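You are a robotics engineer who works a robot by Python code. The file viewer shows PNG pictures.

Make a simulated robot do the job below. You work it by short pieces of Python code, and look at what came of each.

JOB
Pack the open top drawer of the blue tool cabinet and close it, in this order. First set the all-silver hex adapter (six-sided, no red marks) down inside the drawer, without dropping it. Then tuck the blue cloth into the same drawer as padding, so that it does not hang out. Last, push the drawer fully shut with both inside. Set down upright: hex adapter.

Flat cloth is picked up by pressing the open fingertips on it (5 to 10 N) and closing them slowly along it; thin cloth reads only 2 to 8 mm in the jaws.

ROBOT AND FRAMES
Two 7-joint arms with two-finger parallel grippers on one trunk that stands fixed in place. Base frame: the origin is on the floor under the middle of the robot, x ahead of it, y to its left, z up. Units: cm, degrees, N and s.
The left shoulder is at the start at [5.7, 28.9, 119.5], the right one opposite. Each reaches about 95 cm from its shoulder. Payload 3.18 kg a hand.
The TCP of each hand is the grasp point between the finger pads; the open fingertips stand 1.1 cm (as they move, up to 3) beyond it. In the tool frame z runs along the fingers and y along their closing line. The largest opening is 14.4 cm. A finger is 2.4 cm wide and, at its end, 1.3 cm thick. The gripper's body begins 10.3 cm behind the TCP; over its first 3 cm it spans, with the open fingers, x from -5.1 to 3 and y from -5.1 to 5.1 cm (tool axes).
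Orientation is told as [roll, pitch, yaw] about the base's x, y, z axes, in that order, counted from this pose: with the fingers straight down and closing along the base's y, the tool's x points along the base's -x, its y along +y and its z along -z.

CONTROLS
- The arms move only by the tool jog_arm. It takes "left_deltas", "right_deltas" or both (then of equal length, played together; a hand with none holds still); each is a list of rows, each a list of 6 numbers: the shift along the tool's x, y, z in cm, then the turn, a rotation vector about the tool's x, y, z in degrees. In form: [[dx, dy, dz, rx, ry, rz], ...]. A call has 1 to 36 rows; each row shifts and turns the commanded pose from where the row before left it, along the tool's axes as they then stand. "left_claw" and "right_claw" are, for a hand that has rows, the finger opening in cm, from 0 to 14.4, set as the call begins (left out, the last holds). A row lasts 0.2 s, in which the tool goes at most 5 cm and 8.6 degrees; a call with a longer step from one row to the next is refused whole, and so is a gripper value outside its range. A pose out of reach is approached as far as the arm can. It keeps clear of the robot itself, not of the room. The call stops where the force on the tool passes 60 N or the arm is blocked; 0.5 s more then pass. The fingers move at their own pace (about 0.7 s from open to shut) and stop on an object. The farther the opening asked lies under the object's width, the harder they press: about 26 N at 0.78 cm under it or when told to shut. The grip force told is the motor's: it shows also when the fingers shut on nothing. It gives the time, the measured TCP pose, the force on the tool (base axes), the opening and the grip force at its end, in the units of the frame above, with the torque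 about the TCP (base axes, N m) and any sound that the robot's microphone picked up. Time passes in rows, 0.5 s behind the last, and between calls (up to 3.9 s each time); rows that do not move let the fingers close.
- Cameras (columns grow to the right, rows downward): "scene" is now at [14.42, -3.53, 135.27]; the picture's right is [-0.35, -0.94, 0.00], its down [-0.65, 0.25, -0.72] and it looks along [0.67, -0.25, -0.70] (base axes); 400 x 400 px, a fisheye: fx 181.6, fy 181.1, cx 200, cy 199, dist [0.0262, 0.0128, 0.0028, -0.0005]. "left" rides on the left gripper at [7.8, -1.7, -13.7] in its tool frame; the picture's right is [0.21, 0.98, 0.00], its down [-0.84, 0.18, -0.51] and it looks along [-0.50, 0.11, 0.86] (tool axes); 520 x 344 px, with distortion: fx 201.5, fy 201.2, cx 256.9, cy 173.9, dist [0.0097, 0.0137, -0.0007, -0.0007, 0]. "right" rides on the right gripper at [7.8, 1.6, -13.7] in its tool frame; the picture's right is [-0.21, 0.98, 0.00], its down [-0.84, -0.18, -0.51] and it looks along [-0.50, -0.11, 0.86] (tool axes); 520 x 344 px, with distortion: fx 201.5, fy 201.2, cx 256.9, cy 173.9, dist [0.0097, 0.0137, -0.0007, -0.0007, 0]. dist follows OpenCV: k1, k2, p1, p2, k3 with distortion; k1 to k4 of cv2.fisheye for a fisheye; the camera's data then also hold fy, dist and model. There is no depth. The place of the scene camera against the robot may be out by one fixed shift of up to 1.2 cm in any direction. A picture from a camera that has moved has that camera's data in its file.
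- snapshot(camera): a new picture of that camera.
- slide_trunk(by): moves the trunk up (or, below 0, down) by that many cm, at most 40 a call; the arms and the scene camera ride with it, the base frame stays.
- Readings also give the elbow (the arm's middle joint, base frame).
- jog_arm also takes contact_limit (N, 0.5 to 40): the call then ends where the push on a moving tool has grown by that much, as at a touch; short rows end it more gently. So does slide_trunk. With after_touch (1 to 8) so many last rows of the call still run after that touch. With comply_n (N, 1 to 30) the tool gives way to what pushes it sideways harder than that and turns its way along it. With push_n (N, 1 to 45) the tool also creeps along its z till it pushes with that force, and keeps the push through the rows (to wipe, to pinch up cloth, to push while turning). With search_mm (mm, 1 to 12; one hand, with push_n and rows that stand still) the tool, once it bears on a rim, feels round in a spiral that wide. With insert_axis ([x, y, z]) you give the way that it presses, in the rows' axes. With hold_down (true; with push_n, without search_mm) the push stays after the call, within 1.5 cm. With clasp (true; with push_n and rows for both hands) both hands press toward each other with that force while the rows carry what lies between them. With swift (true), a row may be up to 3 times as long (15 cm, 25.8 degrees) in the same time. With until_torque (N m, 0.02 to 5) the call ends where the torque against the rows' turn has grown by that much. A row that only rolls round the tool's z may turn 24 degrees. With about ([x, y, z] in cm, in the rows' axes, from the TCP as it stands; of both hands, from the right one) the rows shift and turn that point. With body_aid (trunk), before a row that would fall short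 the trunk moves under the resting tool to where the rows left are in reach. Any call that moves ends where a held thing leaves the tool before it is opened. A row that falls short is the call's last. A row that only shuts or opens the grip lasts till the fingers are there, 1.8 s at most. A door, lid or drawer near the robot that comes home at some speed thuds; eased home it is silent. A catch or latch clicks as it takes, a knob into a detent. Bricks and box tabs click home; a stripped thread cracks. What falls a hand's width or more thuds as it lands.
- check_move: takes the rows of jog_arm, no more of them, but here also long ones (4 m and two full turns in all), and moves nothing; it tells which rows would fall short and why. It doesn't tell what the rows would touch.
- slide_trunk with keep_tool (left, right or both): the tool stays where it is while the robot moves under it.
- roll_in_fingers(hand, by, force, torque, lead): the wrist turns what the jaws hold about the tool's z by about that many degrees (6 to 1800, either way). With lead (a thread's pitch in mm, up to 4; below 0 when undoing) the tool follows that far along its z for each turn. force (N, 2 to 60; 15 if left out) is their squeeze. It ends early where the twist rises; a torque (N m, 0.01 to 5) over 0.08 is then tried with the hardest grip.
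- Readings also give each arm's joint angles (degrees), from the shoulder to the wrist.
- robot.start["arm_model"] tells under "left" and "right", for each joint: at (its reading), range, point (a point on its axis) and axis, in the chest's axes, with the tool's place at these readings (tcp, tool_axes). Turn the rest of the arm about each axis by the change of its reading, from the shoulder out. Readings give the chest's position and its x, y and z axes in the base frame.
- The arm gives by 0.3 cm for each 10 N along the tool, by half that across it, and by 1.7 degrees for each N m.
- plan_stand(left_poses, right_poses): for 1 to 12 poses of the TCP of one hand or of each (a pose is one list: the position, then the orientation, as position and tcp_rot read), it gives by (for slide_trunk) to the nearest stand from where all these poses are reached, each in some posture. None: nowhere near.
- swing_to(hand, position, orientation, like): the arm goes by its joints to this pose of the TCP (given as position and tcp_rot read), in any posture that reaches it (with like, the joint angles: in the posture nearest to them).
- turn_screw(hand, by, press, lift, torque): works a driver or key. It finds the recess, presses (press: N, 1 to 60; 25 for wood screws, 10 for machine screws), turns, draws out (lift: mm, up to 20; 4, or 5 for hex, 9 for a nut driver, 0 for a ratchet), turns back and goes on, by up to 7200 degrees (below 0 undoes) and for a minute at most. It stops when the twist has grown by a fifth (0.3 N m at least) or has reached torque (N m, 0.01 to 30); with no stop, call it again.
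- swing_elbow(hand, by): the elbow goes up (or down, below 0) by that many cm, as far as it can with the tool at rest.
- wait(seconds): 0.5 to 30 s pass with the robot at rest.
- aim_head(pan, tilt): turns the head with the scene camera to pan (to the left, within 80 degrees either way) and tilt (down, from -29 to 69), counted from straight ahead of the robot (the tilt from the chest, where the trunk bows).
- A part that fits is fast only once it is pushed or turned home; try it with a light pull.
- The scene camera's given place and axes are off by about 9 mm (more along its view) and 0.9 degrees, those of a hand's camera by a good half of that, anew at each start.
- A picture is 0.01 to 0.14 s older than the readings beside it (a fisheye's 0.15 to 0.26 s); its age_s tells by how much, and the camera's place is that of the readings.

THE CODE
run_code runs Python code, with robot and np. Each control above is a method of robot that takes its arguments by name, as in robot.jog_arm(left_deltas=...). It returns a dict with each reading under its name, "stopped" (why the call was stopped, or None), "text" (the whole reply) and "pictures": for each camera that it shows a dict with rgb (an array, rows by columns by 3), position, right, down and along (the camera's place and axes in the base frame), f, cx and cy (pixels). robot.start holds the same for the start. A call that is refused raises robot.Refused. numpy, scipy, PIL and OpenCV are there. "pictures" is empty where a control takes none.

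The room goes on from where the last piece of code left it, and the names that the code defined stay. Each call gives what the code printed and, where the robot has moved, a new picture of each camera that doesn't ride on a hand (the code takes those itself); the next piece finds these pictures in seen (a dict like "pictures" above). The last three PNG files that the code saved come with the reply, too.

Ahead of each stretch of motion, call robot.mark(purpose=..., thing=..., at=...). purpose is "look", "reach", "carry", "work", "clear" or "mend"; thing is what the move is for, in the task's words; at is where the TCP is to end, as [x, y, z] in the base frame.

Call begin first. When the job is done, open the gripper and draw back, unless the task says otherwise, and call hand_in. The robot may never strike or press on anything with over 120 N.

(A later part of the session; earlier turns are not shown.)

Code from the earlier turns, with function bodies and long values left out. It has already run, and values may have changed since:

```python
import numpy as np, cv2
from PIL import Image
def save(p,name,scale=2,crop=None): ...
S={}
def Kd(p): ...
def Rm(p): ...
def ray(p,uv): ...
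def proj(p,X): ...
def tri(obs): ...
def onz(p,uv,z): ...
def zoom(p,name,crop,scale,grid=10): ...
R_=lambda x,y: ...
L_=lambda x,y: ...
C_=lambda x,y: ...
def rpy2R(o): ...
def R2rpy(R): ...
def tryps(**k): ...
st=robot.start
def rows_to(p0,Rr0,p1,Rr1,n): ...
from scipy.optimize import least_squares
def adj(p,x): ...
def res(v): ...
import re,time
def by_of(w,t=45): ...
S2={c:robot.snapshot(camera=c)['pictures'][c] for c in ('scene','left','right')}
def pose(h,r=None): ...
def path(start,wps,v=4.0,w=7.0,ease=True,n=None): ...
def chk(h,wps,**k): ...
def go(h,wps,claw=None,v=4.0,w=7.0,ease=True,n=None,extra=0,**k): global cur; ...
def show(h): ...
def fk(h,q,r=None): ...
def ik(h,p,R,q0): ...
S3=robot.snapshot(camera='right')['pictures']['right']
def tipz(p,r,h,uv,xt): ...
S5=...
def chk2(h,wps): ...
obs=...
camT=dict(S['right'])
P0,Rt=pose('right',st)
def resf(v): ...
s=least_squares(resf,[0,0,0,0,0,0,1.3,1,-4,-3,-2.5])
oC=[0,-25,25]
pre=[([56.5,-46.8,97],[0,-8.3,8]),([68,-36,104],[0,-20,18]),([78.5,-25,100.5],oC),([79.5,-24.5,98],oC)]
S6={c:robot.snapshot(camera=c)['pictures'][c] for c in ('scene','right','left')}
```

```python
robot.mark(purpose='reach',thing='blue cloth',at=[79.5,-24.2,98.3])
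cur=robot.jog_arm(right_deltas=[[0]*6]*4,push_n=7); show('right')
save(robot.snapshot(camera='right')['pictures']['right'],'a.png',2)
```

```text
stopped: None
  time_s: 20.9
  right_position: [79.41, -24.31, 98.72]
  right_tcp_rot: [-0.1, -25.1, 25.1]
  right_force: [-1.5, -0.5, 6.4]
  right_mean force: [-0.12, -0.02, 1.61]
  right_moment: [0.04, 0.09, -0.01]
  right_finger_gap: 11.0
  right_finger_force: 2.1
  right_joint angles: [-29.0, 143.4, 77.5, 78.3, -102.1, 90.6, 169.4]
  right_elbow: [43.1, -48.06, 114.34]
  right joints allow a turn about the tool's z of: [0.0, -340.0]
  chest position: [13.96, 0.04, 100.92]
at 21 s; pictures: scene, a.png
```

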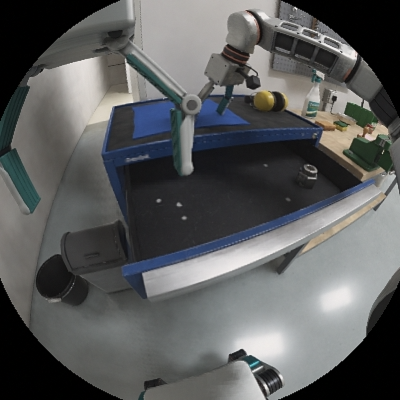

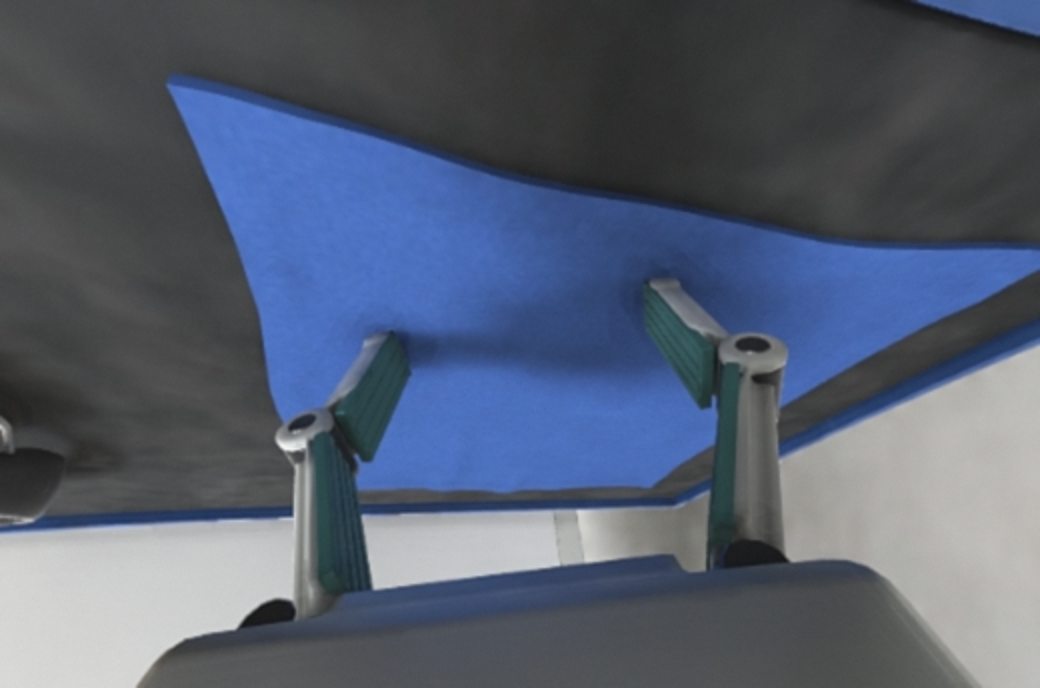

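```python
robot.mark(purpose='work',thing='blue cloth',at=[79.3,-24.3,99.2])
for g in (8.5,6,3,0):
    cur=robot.jog_arm(right_deltas=[[0]*6]*3,push_n=7,right_claw=g)
    print(g,cur['stopped'],cur['time_s'],cur['right_position'],cur['right_force'],cur['right_finger_gap'],cur['right_finger_force'])
    if cur['stopped'] or np.linalg.norm(cur['right_force'])>25: break
save(robot.snapshot(camera='right')['pictures']['right'],'a.png',2)
```

```text
8.5 None 22.5 [79.35, -24.18, 99.14] [2.1, 1.0, 8.4] 8.4 1.2
6 None 24.3 [79.43, -24.25, 99.45] [1.9, 0.1, 7.9] 5.97 0.4
3 None 29.9 [79.29, -24.23, 99.32] [-1.1, 0.1, 7.6] 2.8 0.1
0 None 31.7 [79.34, -24.25, 99.14] [-0.8, 0.5, 7.7] 0.47 22.9
at 32 s; pictures: scene, a.png
```

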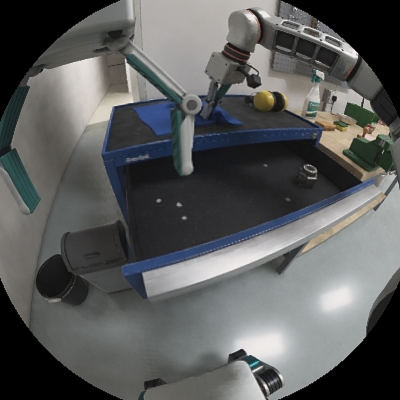

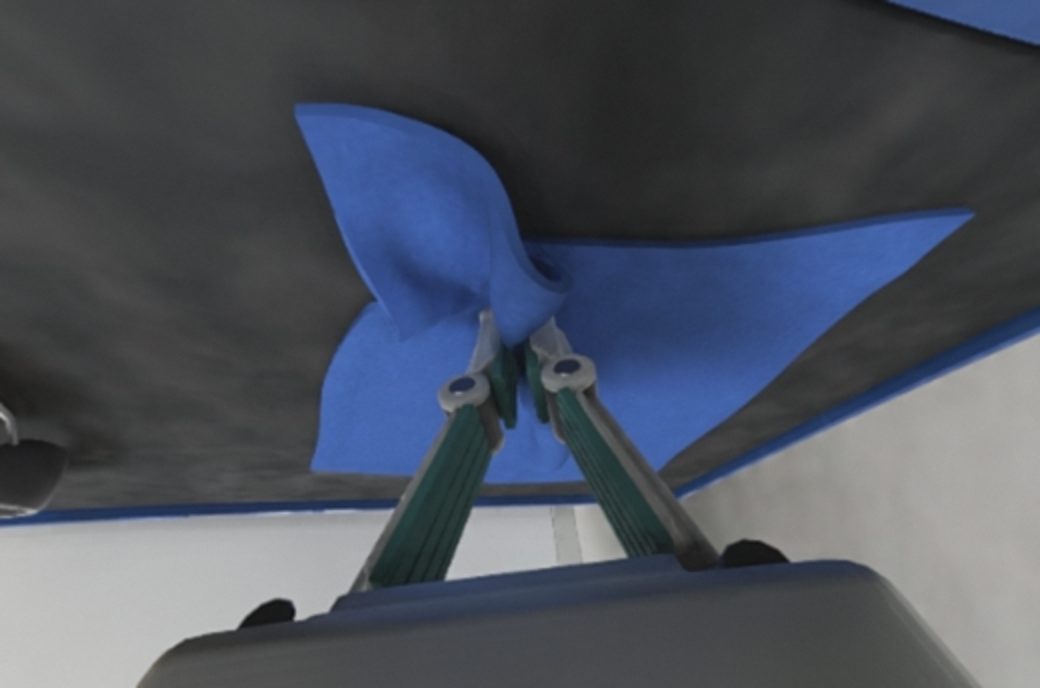

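```python
wps=[([77.5,-24.5,106],[0,-28,27]),([70,-24,120],[0,-35,38]),([58,-20,131],[0,-35,55])]
c=chk('right',wps,v=3);print(c)
if 'every row' in c[1]:
    robot.mark(purpose='carry',thing='blue cloth',at=[58,-20,131])
    go('right',wps,v=3)
    S7={c:robot.snapshot(camera=c)['pictures'][c] for c in ('scene','right','left')}
    save(S7['right'],'a.png',2); save(S7['scene'],'b.png',3); save(S7['left'],'c.png',2)
```

```text
(16, 'every row is in reach')
stopped: None
  time_s: 35.7
  right_position: [58.21, -19.96, 130.81]
  right_tcp_rot: [0.2, -34.8, 54.4]
  right_force: [0.8, -0.2, 0.2]
  right_moment: [0.0, 0.02, -0.07]
  right_finger_gap: 0.47
  right_finger_force: 23.2
  right_joint angles: [0.9, 145.8, 84.6, 66.3, -86.4, 122.0, 131.9]
  right_elbow: [32.11, -46.65, 126.83]
  right joints allow a turn about the tool's z of: [40.0, -300.0]
  chest position: [14.05, 0.03, 100.88]
at 36 s; pictures: scene, a.png, b.png, c.png
```

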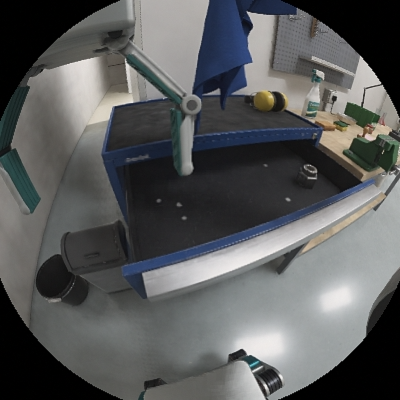

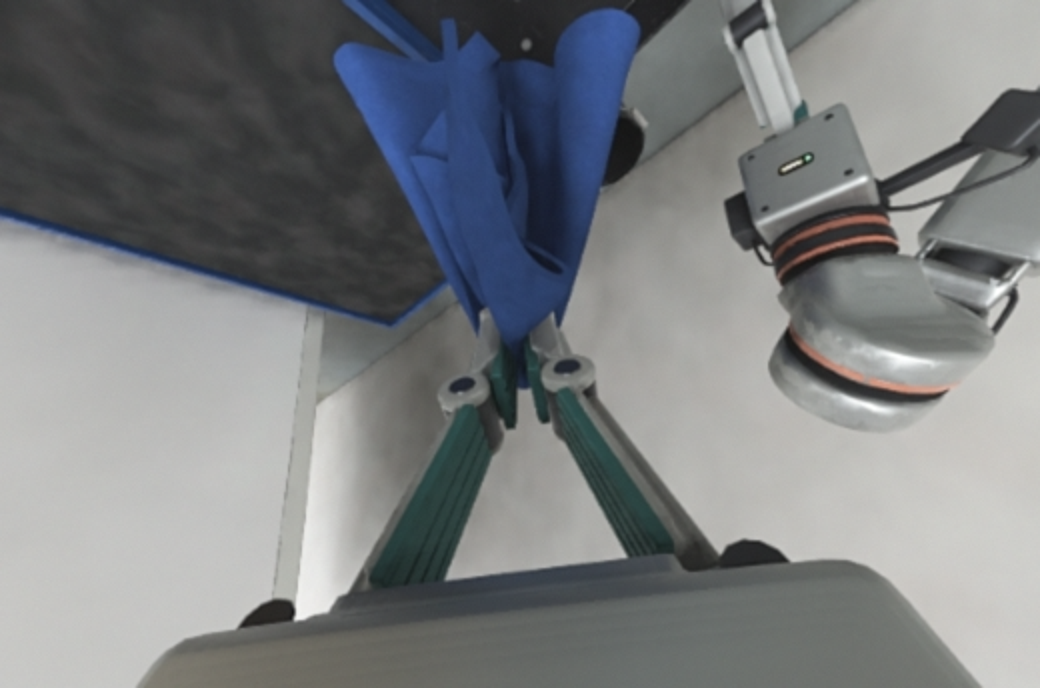

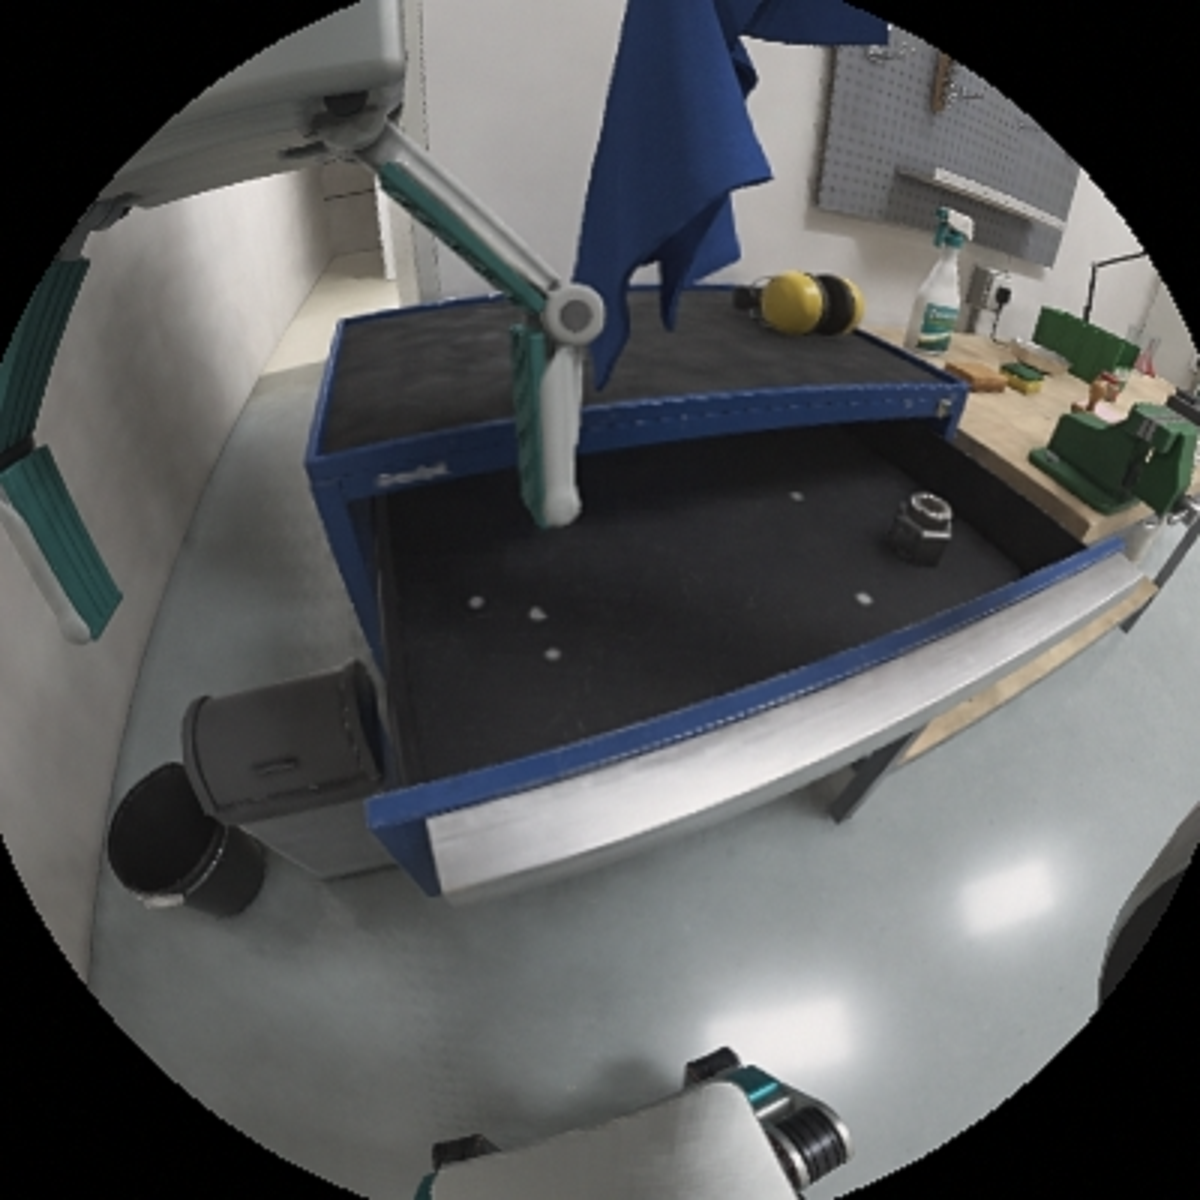

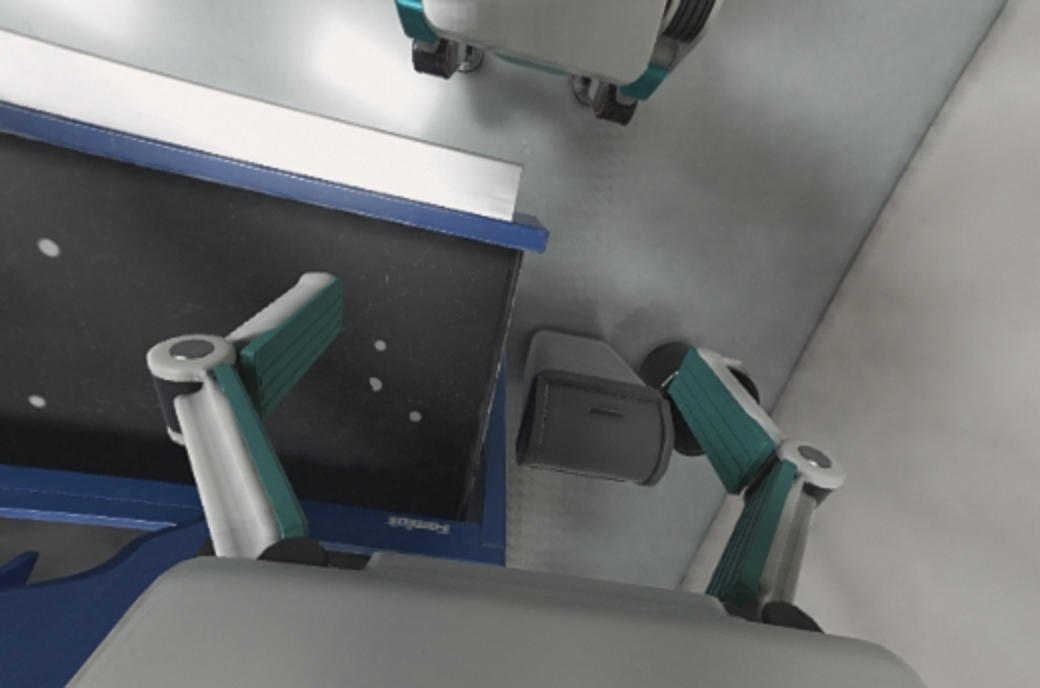

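```python
S7={c:robot.snapshot(camera=c)['pictures'][c] for c in ('scene','right','left')}
def epi(pa,uv,pb,zs):
    v=ray(pa,uv); X=pa['position']+np.outer(zs,v); return X,proj(pb,X)
imR=cv2.resize(S7['right']['rgb'],None,fx=3,fy=3,interpolation=cv2.INTER_CUBIC)
imL=cv2.resize(S7['left']['rgb'],None,fx=3,fy=3,interpolation=cv2.INTER_CUBIC)
cols=[(255,0,0),(0,255,0),(255,255,0),(255,0,255),(0,255,255)]
ds=np.arange(16,48,2.)
for uv,c in zip([(200,129),(223,110),(257,59),(246,86),(296,14)],cols):
    for im,p in((imR,S7['right']),(imL,S7['left'])):
        X,U=epi(S7['scene'],uv,p,ds)
        for d,u in zip(ds,U):
            if abs(u).max()<1000:
                cv2.circle(im,tuple((u*3+1).astype(int).tolist()),2,c,-1)
                if d%4==0: cv2.putText(im,str(int(d)),tuple((u*3+4).astype(int).tolist()),0,.45,c,1)
    print(uv,X[[0,7,-1]].round(1).tolist())
Image.fromarray(imR[:650,350:1150]).resize((1200,975)).save('a.png');Image.fromarray(imL[600:,:800]).save('b.png')
zoom(S7['scene'],'c.png',(160,0,320,160),6)
```

```text
(200, 129) [[44.4, -8.8, 108.3], [56.5, -13.4, 103.1], [70.4, -18.6, 97.1]]
(223, 110) [[44.1, -10.7, 110.0], [56.0, -17.0, 106.1], [69.6, -24.2, 101.8]]
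(257, 59) [[43.3, -13.1, 114.5], [54.6, -21.4, 114.6], [67.4, -30.9, 114.7]]
(246, 86) [[43.6, -12.4, 112.1], [55.0, -20.2, 110.2], [68.1, -29.2, 108.0]]
(296, 14) [[41.3, -14.6, 118.3], [50.8, -24.3, 121.7], [61.7, -35.4, 125.7]]
at 40 s; pictures: a.png, b.png, c.png
```

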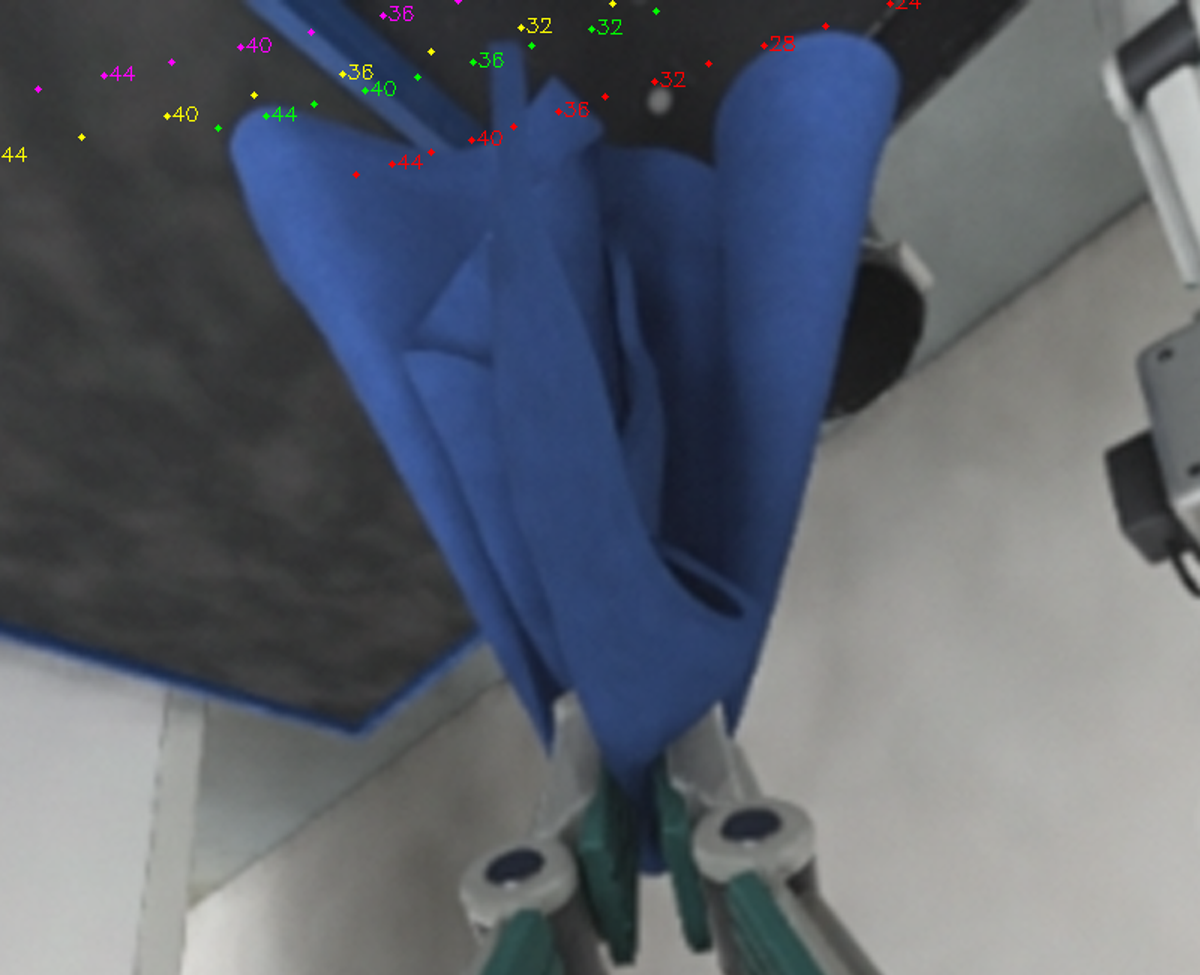

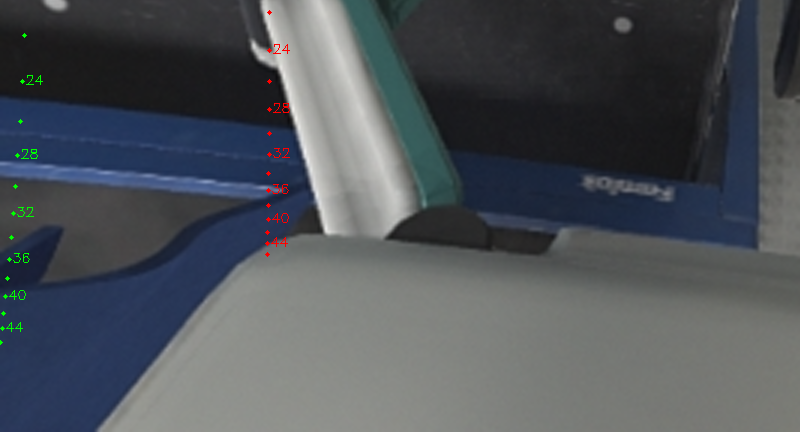

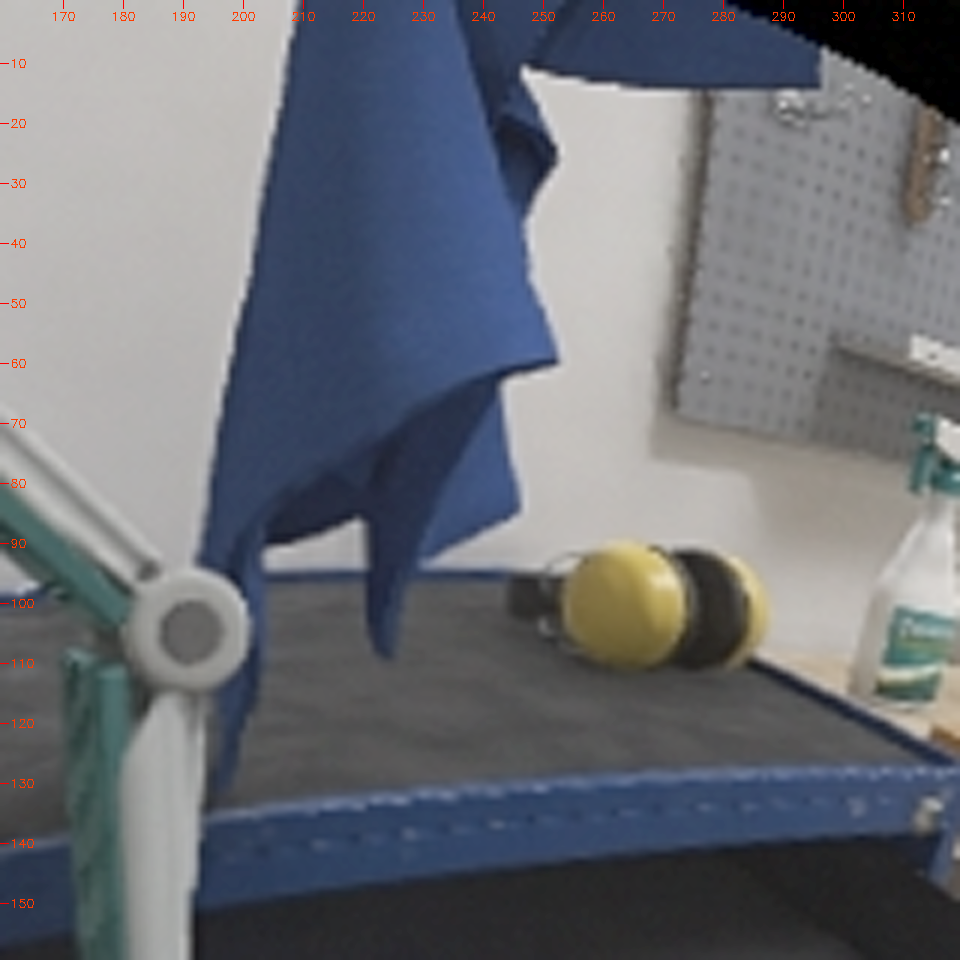

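```python
wps=[([55.3,-20,124],[0,-31,50]),([55,-20,113],[0,-25,46]),([55.5,-26,100],[0,-19,45]),([56,-35,90],[0,-14,45])]
c=chk('right',wps,v=2.2);print(c)
if 'every row' in c[1]:
    robot.mark(purpose='carry',thing='blue cloth',at=[56,-35,90])
    go('right',wps,v=2.2)
    S8={c:robot.snapshot(camera=c)['pictures'][c] for c in ('scene','right','left')}
    save(S8['right'],'a.png',2); zoom(S8['scene'],'b.png',(100,70,390,300),4,20); save(S8['left'],'c.png',2)
```

```text
(24, 'every row is in reach')
stopped: None
  time_s: 48.6
  right_position: [56.17, -34.94, 89.98]
  right_tcp_rot: [0.2, -13.8, 44.9]
  right_force: [-0.3, 0.1, -0.1]
  right_moment: [-0.01, 0.0, 0.05]
  right_finger_gap: 0.47
  right_finger_force: 22.6
  right_joint angles: [-19.2, 110.0, 66.7, 120.1, -102.3, 99.6, 152.7]
  right_elbow: [27.55, -62.21, 109.37]
  right joints allow a turn about the tool's z of: [20.0, -320.0]
  chest position: [13.54, -0.02, 101.51]
at 49 s; pictures: scene, a.png, b.png, c.png
```

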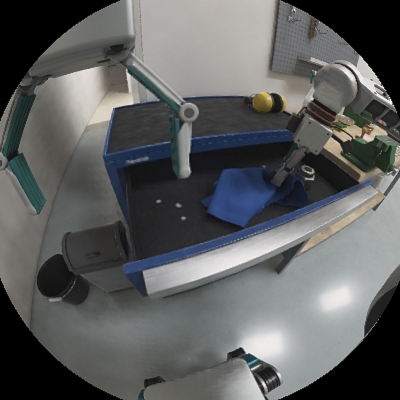

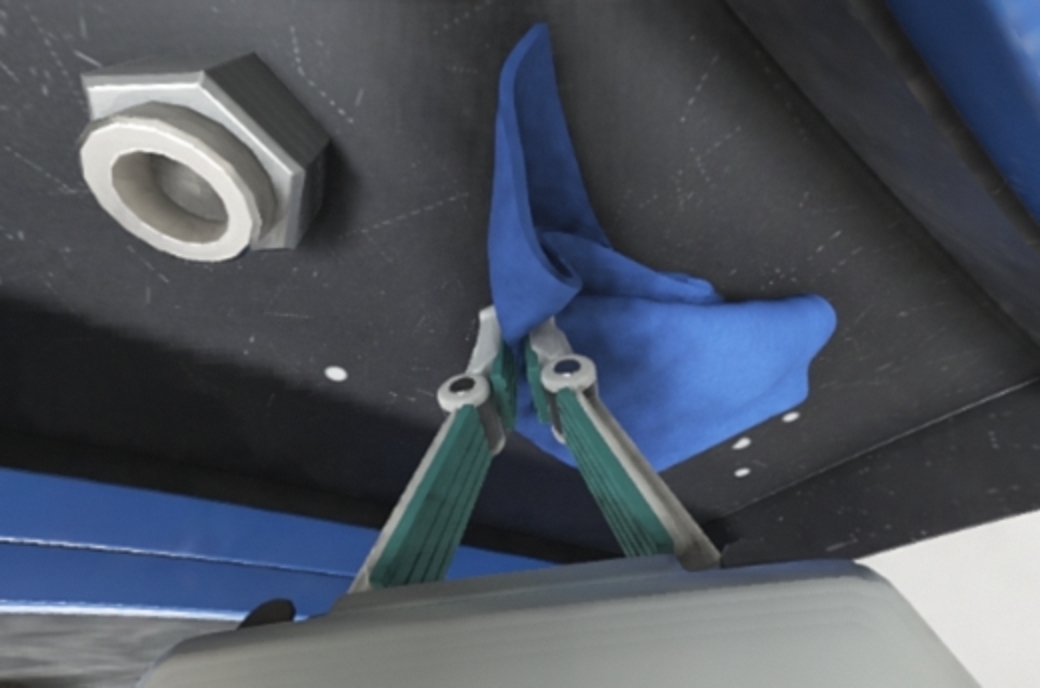

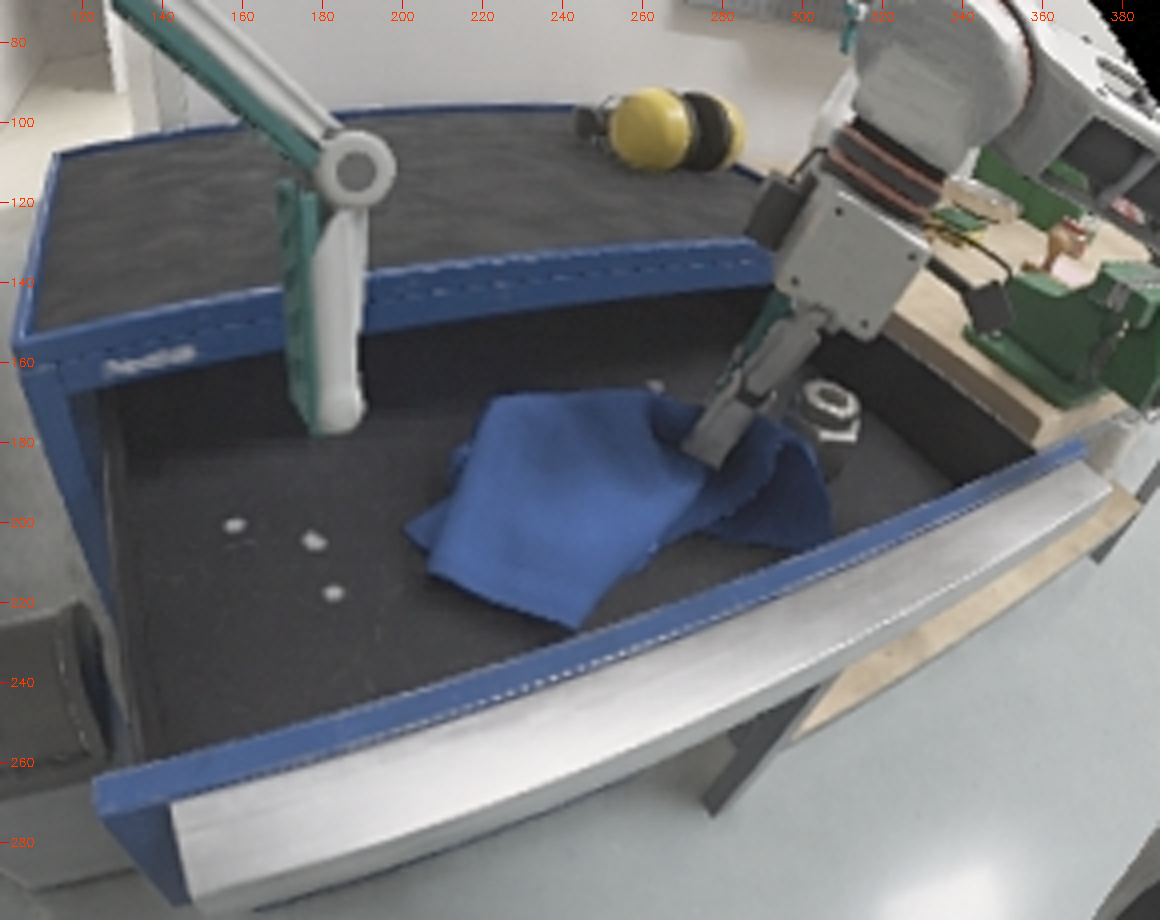

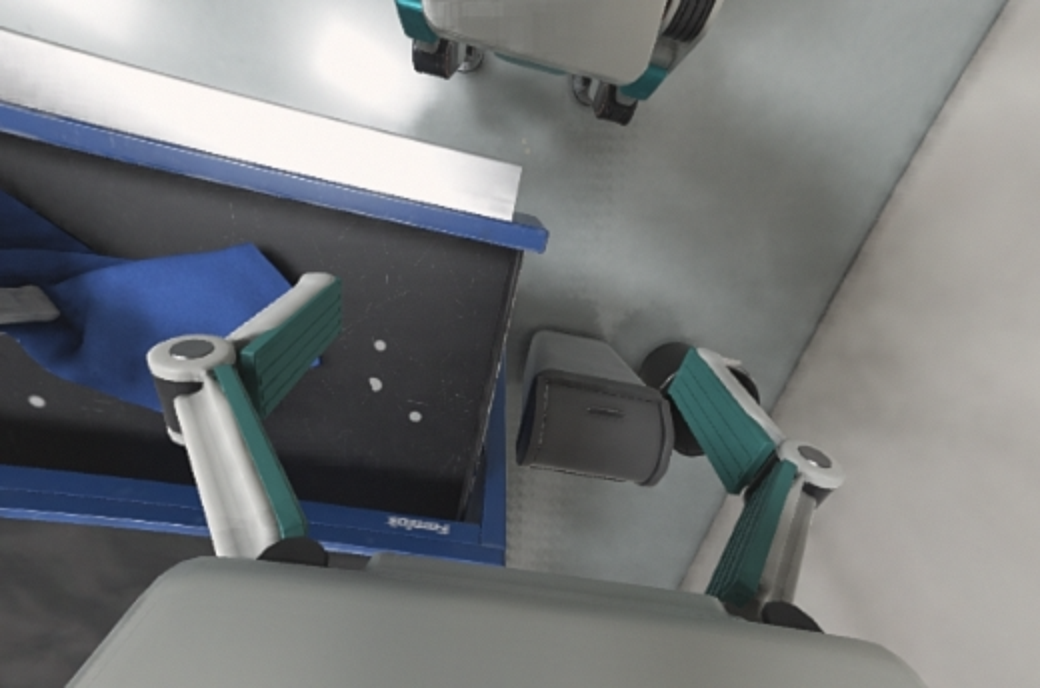

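```python
for y in (-30,-35,-40):
  for o in ([0,0,0],[0,0,45],[0,0,90],[0,-20,90],[0,-35,90],[0,-20,60]):
    print(y,o,chk2('right',[([55,-37,99],[0,-12,45]),([38,y,99],o),([34.5,y,97],o),([34.5,y,91],o),([62,y,91],o)]))
S8=S8
pC=S8['scene']
print(onz(S2['left'],(261.5,82.5),92.3), onz(S2['right'],(168.5,136.5),92.3), onz(S2['right'],(177,155),92.3), onz(S2['right'],(167,166),92.3), onz(S2['right'],(199,276),96.6))
```

```text
-30 [0, 0, 0] 15:6, 7, 8, 9 joint 6, 7 at its end 0.3
-30 [0, 0, 45] 14:8 joint 4 at its end 4.1
-30 [0, 0, 90] 15:9 joint 4 at its end 2.3
-30 [0, -20, 90] 15:9 joint 4 at its end 1.4
-30 [0, -35, 90] 16:10 joint 4 at its end 0.5
-30 [0, -20, 60] 14:7, 8 joint 4 at its end 2.2
-35 [0, 0, 0] 15:7, 8, 9 joint 6, 7 at its end 1.2
-35 [0, 0, 45] 13:7 joint 4 at its end 1.4
-35 [0, 0, 90] 15:9 joint 4 at its end 1.3
-35 [0, -20, 90] OK
-35 [0, -35, 90] OK
-35 [0, -20, 60] 13:7 joint 4 at its end 2.7
-40 [0, 0, 0] 15:9, 10 joint 1, 7 at its end 1.3
-40 [0, 0, 45] OK
-40 [0, 0, 90] OK
-40 [0, -20, 90] OK
-40 [0, -35, 90] OK
-40 [0, -20, 60] OK
[38.57  0.25 92.3 ] [ 39.04 -57.9   92.3 ] [ 42.24 -57.91  92.3 ] [ 43.79 -60.36  92.3 ] [ 67.54 -62.44  96.6 ]
at 49 s; pictures: scene
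```

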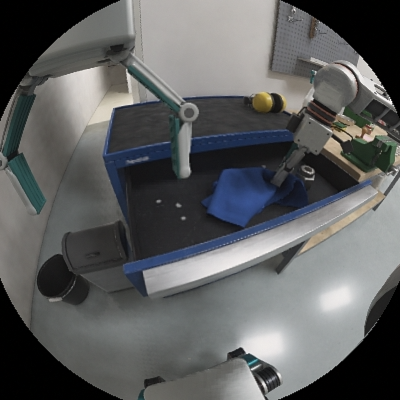

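```python
robot.mark(purpose='carry',thing='blue cloth',at=[56.2,-37.5,88.2])
go('right',[([56.2,-37.5,88.2],[0,-14,45])],v=1.2,ease=False)
robot.mark(purpose='clear',thing='blue cloth',at=[52,-37.5,101])
cur=robot.jog_arm(right_deltas=[[0]*6],right_claw=6.0); print(cur['right_finger_gap'],cur['right_force'])
go('right',[([55.5,-38,96],[0,-14,47]),([52,-37.5,101],[0,-16,55])],v=3)
S9={c:robot.snapshot(camera=c)['pictures'][c] for c in ('scene','right','left')}
save(S9['right'],'a.png',2); zoom(S9['scene'],'b.png',(100,70,390,300),4,20); save(S9['left'],'c.png',2)
```

```text
stopped: None
  time_s: 49.9
  right_position: [56.21, -37.43, 88.24]
  right_tcp_rot: [-0.4, -14.3, 45.5]
  right_force: [0.4, 0.0, 0.0]
  right_moment: [-0.02, 0.01, 0.04]
  right_finger_gap: 0.47
  right_finger_force: 23.2
  right_joint angles: [-19.3, 106.2, 64.3, 120.1, -104.4, 98.7, 149.0]
  right_elbow: [25.75, -62.95, 107.74]
  right joints allow a turn about the tool's z of: [20.0, -320.0]
  chest position: [13.53, -0.02, 101.51]
6.04 [0.5, -0.1, -0.2]
stopped: None
  time_s: 52.8
  right_position: [51.98, -37.55, 100.88]
  right_tcp_rot: [0.3, -16.2, 54.9]
  right_force: [-0.4, -0.3, 0.1]
  right_moment: [0.01, -0.04, -0.02]
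  right_finger_gap: 6.04
  right_finger_force: 0.0
  right_joint angles: [-5.3, 107.4, 69.3, 114.1, -98.8, 118.6, 129.9]
  right_elbow: [24.25, -62.67, 110.78]
  right joints allow a turn about the tool's z of: [40.0, -300.0]
  chest position: [13.55, -0.03, 101.5]
at 53 s; pictures: scene, a.png, b.png, c.png
```

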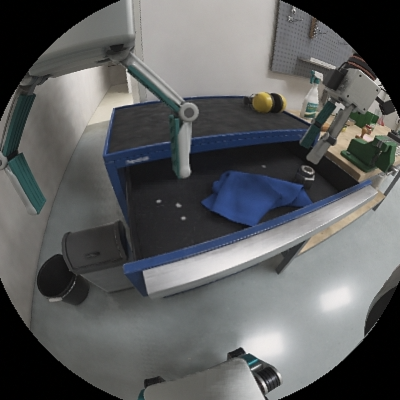

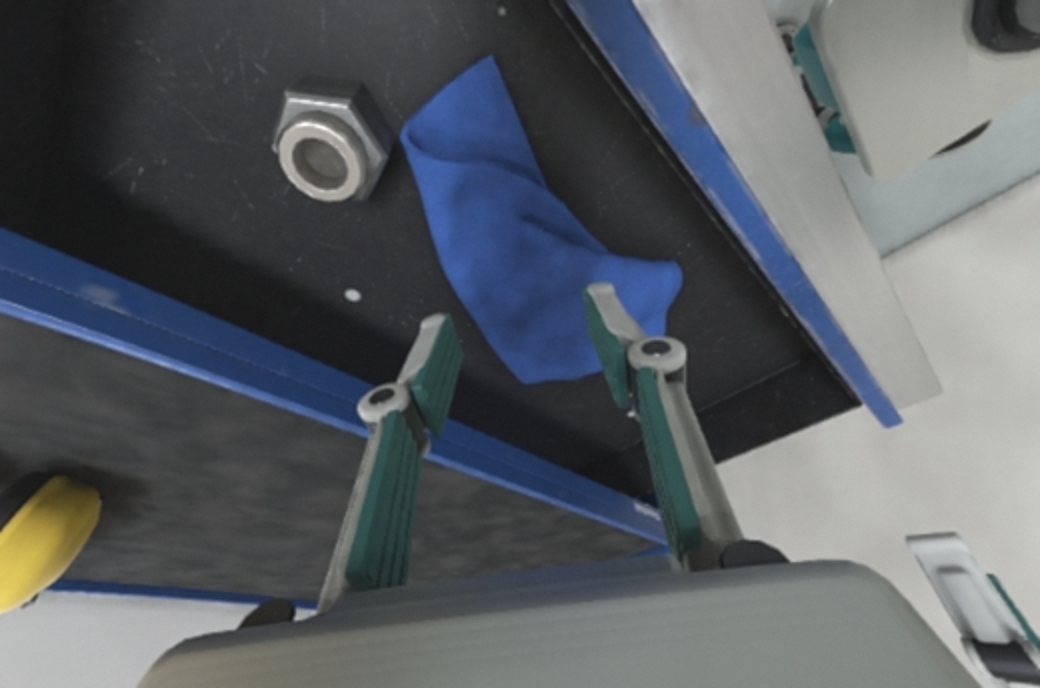

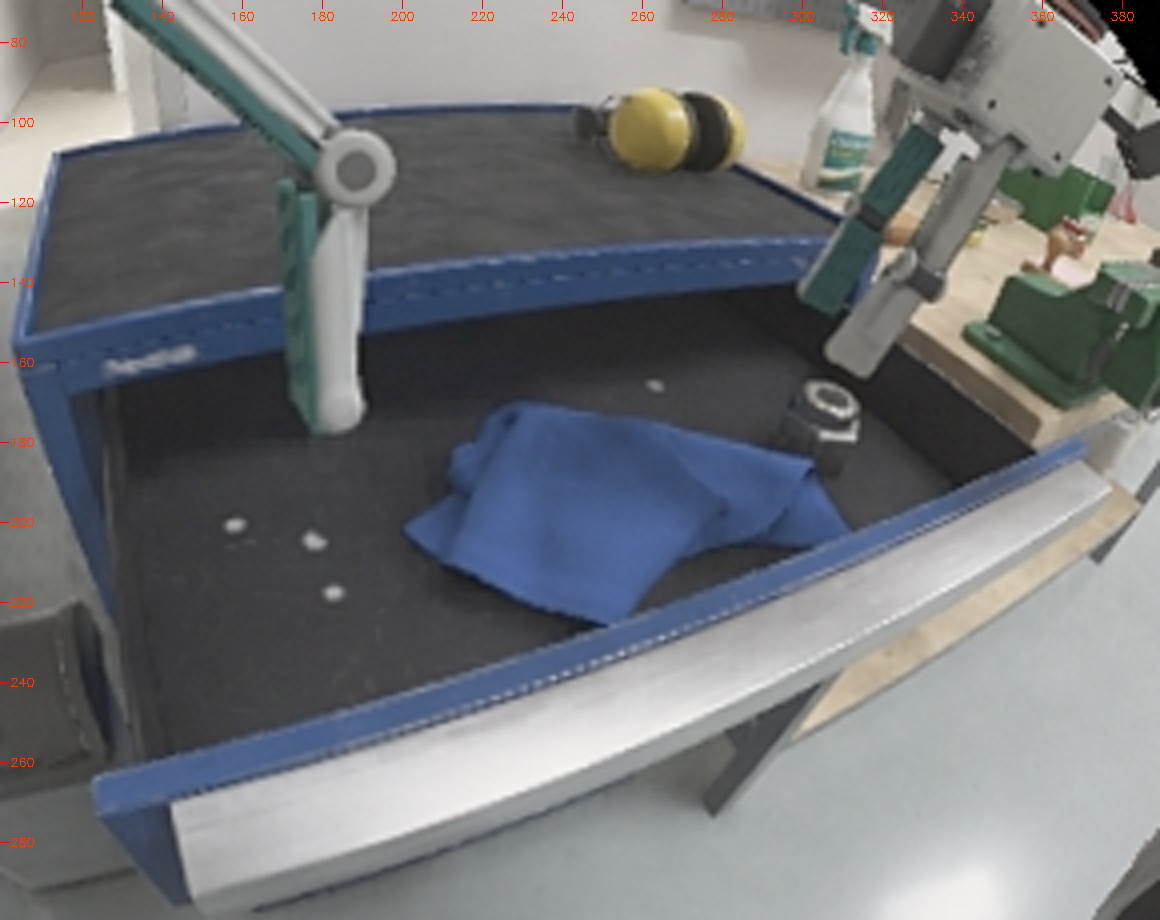

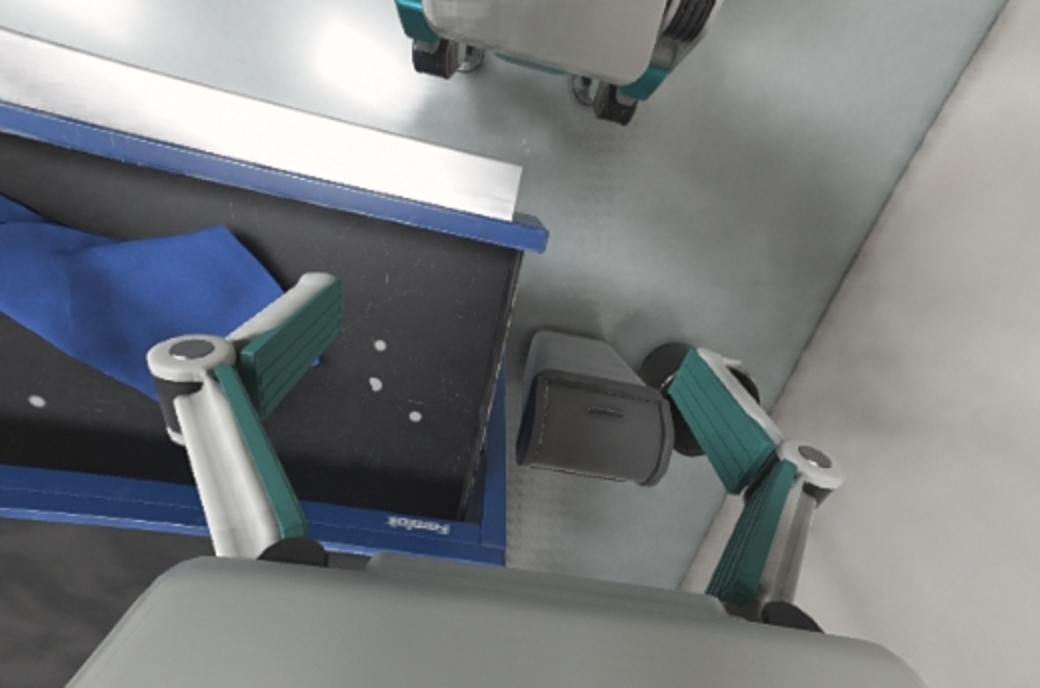

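```python
a=np.array
print('back fold',tri([(S9['right'],a([263,191.])),(S9['scene'],a([229,170.5]))]))
print('fold by adapter',tri([(S9['right'],a([200.5,66.])),(S9['scene'],a([302,184.5]))]))
print('front fold',tri([(S9['right'],a([340,135.])),(S9['scene'],a([252,225.])),(S9['left'],a([111,113.]))]))
print('adapter top',tri([(S9['right'],a([161,78.5])),(S9['scene'],a([307,169.]))]))
print('spot2',tri([(S9['right'],a([176,147.3])),(S9['scene'],a([263.3,165.8])),(S9['left'],a([18.5,200.5]))]))
# lower edge of the top rail
for uv in [(200,151),(240,145)]:
    v=ray(S9['scene'],uv);p=S9['scene']['position'];print('rail',(p+v*(67.2-p[0])/v[0]).round(1))
oD=[0,-20,90]
wps=[([41,-36.5,99.5],[0,-19,80]),([35.5,-36,96.5],oD),([35,-36,91],oD)]
print(chk('right',wps+[([63,-36,91],oD)]))
```

```text
back fold (array([ 63.26, -24.1 ,  88.45]), [[0.4, -1.3], [-0.4, -0.9]])
fold by adapter (array([ 53.73, -43.72,  85.62]), [[0.2, -0.8], [-0.2, -0.2]])
front fold (array([ 47.49, -21.67,  85.48]), [[1.0, -1.6], [-1.2, -0.7], [-1.0, -0.0]])
adapter top (array([ 56.04, -46.42,  89.18]), [[0.7, -2.7], [-0.6, -0.8]])
spot2 (array([ 67.99, -39.77,  83.72]), [[0.7, -2.2], [-1.1, -0.8], [-1.9, -0.0]])
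rail [ 67.2 -17.7  93.1]
rail [ 67.2 -29.3  92.9]
(16, 'every row is in reach')
at 53 s; pictures: scene
```

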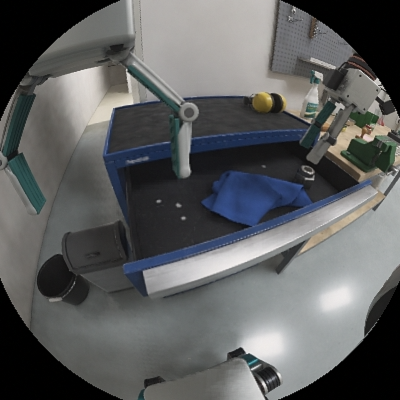

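```python
wps=[([41,-36.5,99.5],[0,-19,80]),([35.8,-36,96.5],oD),([35.3,-36,91.8],oD)]
robot.mark(purpose='reach',thing='top drawer',at=[35.3,-36,91.8])
go('right',wps,claw=0,v=3.5)
S10={c:robot.snapshot(camera=c)['pictures'][c] for c in ('scene','right')}
save(S10['right'],'a.png',2)
```

```text
stopped: None
  time_s: 55.1
  right_position: [35.14, -36.15, 91.93]
  right_tcp_rot: [-0.1, -19.9, 90.1]
  right_force: [0.1, -0.3, -0.5]
  right_moment: [0.02, 0.02, 0.0]
  right_finger_gap: 0.0
  right_finger_force: 20.3
  right_joint angles: [-2.7, 82.0, 71.1, 140.9, -96.1, 128.3, 99.8]
  right_elbow: [14.93, -65.7, 98.12]
  right joints allow a turn about the tool's z of: [70.0, -270.0]
  chest position: [13.62, -0.01, 101.64]
at 55 s; pictures: scene, a.png
```

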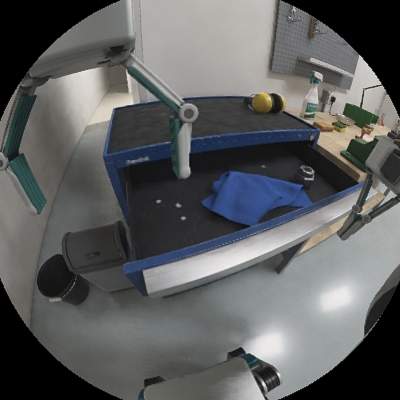

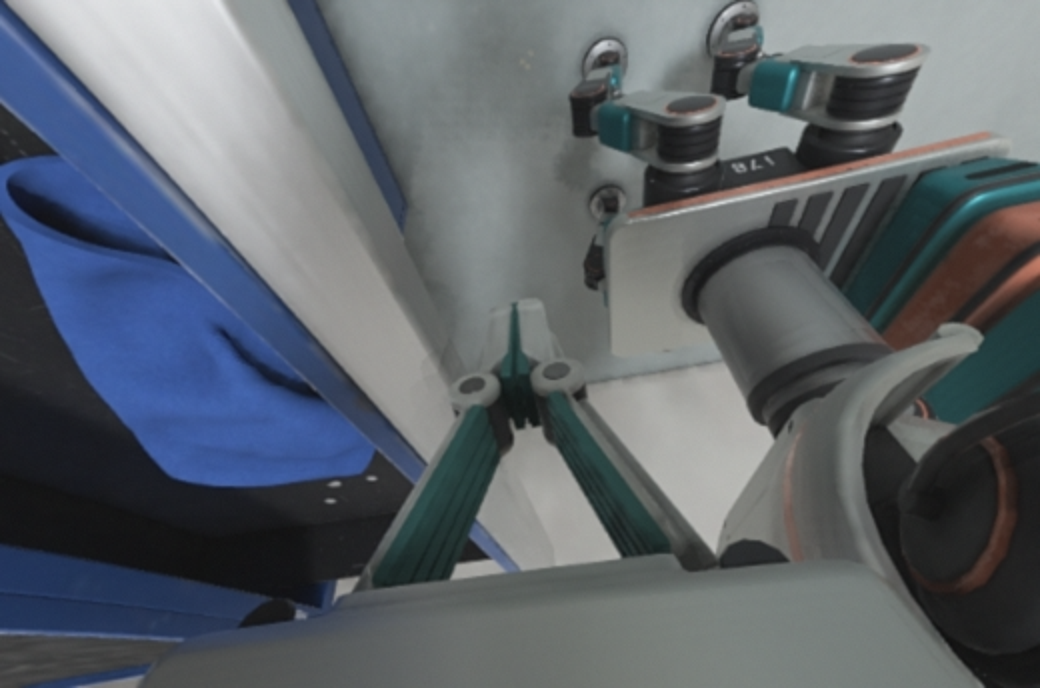

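```python
def line_rows(h,steps,d):
    _,R=pose(h); u=R.T@np.array(d,float)
    return [[float(x) for x in list(u*s)+[0,0,0]] for s in steps]
steps=[.6,.7,.6,.6,.8,1.1]+[1.4]*11+[1.2,1.0,.7,.4]
print(sum(steps))
rows=line_rows('right',steps,[1,0,0])
c=robot.check_move(right_deltas=rows)['text'];print(c)
if 'every' in c:
    robot.mark(purpose='work',thing='top drawer',at=[61,-36,91.9])
    cur=robot.jog_arm(right_deltas=rows); show('right')
    S11={c:robot.snapshot(camera=c)['pictures'][c] for c in ('scene','right','left')}
    save(S11['right'],'a.png',2); zoom(S11['scene'],'b.png',(100,70,390,300),4,20); save(S11['left'],'c.png',2)
```

```text
23.099999999999998
every row is in reach
stopped: None
  time_s: 59.6
  right_position: [58.27, -36.08, 91.87]
  right_tcp_rot: [-0.1, -19.9, 90.1]
  right_force: [-5.5, 1.3, 1.0]
  right_moment: [-0.03, 0.0, -0.04]
  right_finger_gap: 0.0
  right_finger_force: 20.2
  right_joint angles: [-17.3, 113.9, 61.4, 103.9, -87.7, 102.7, 92.7]
  right_elbow: [29.1, -61.04, 111.02]
  right joints allow a turn about the tool's z of: [80.0, -260.0]
  chest position: [13.63, -0.0, 101.38]
at 60 s; pictures: scene, a.png, b.png, c.png
```

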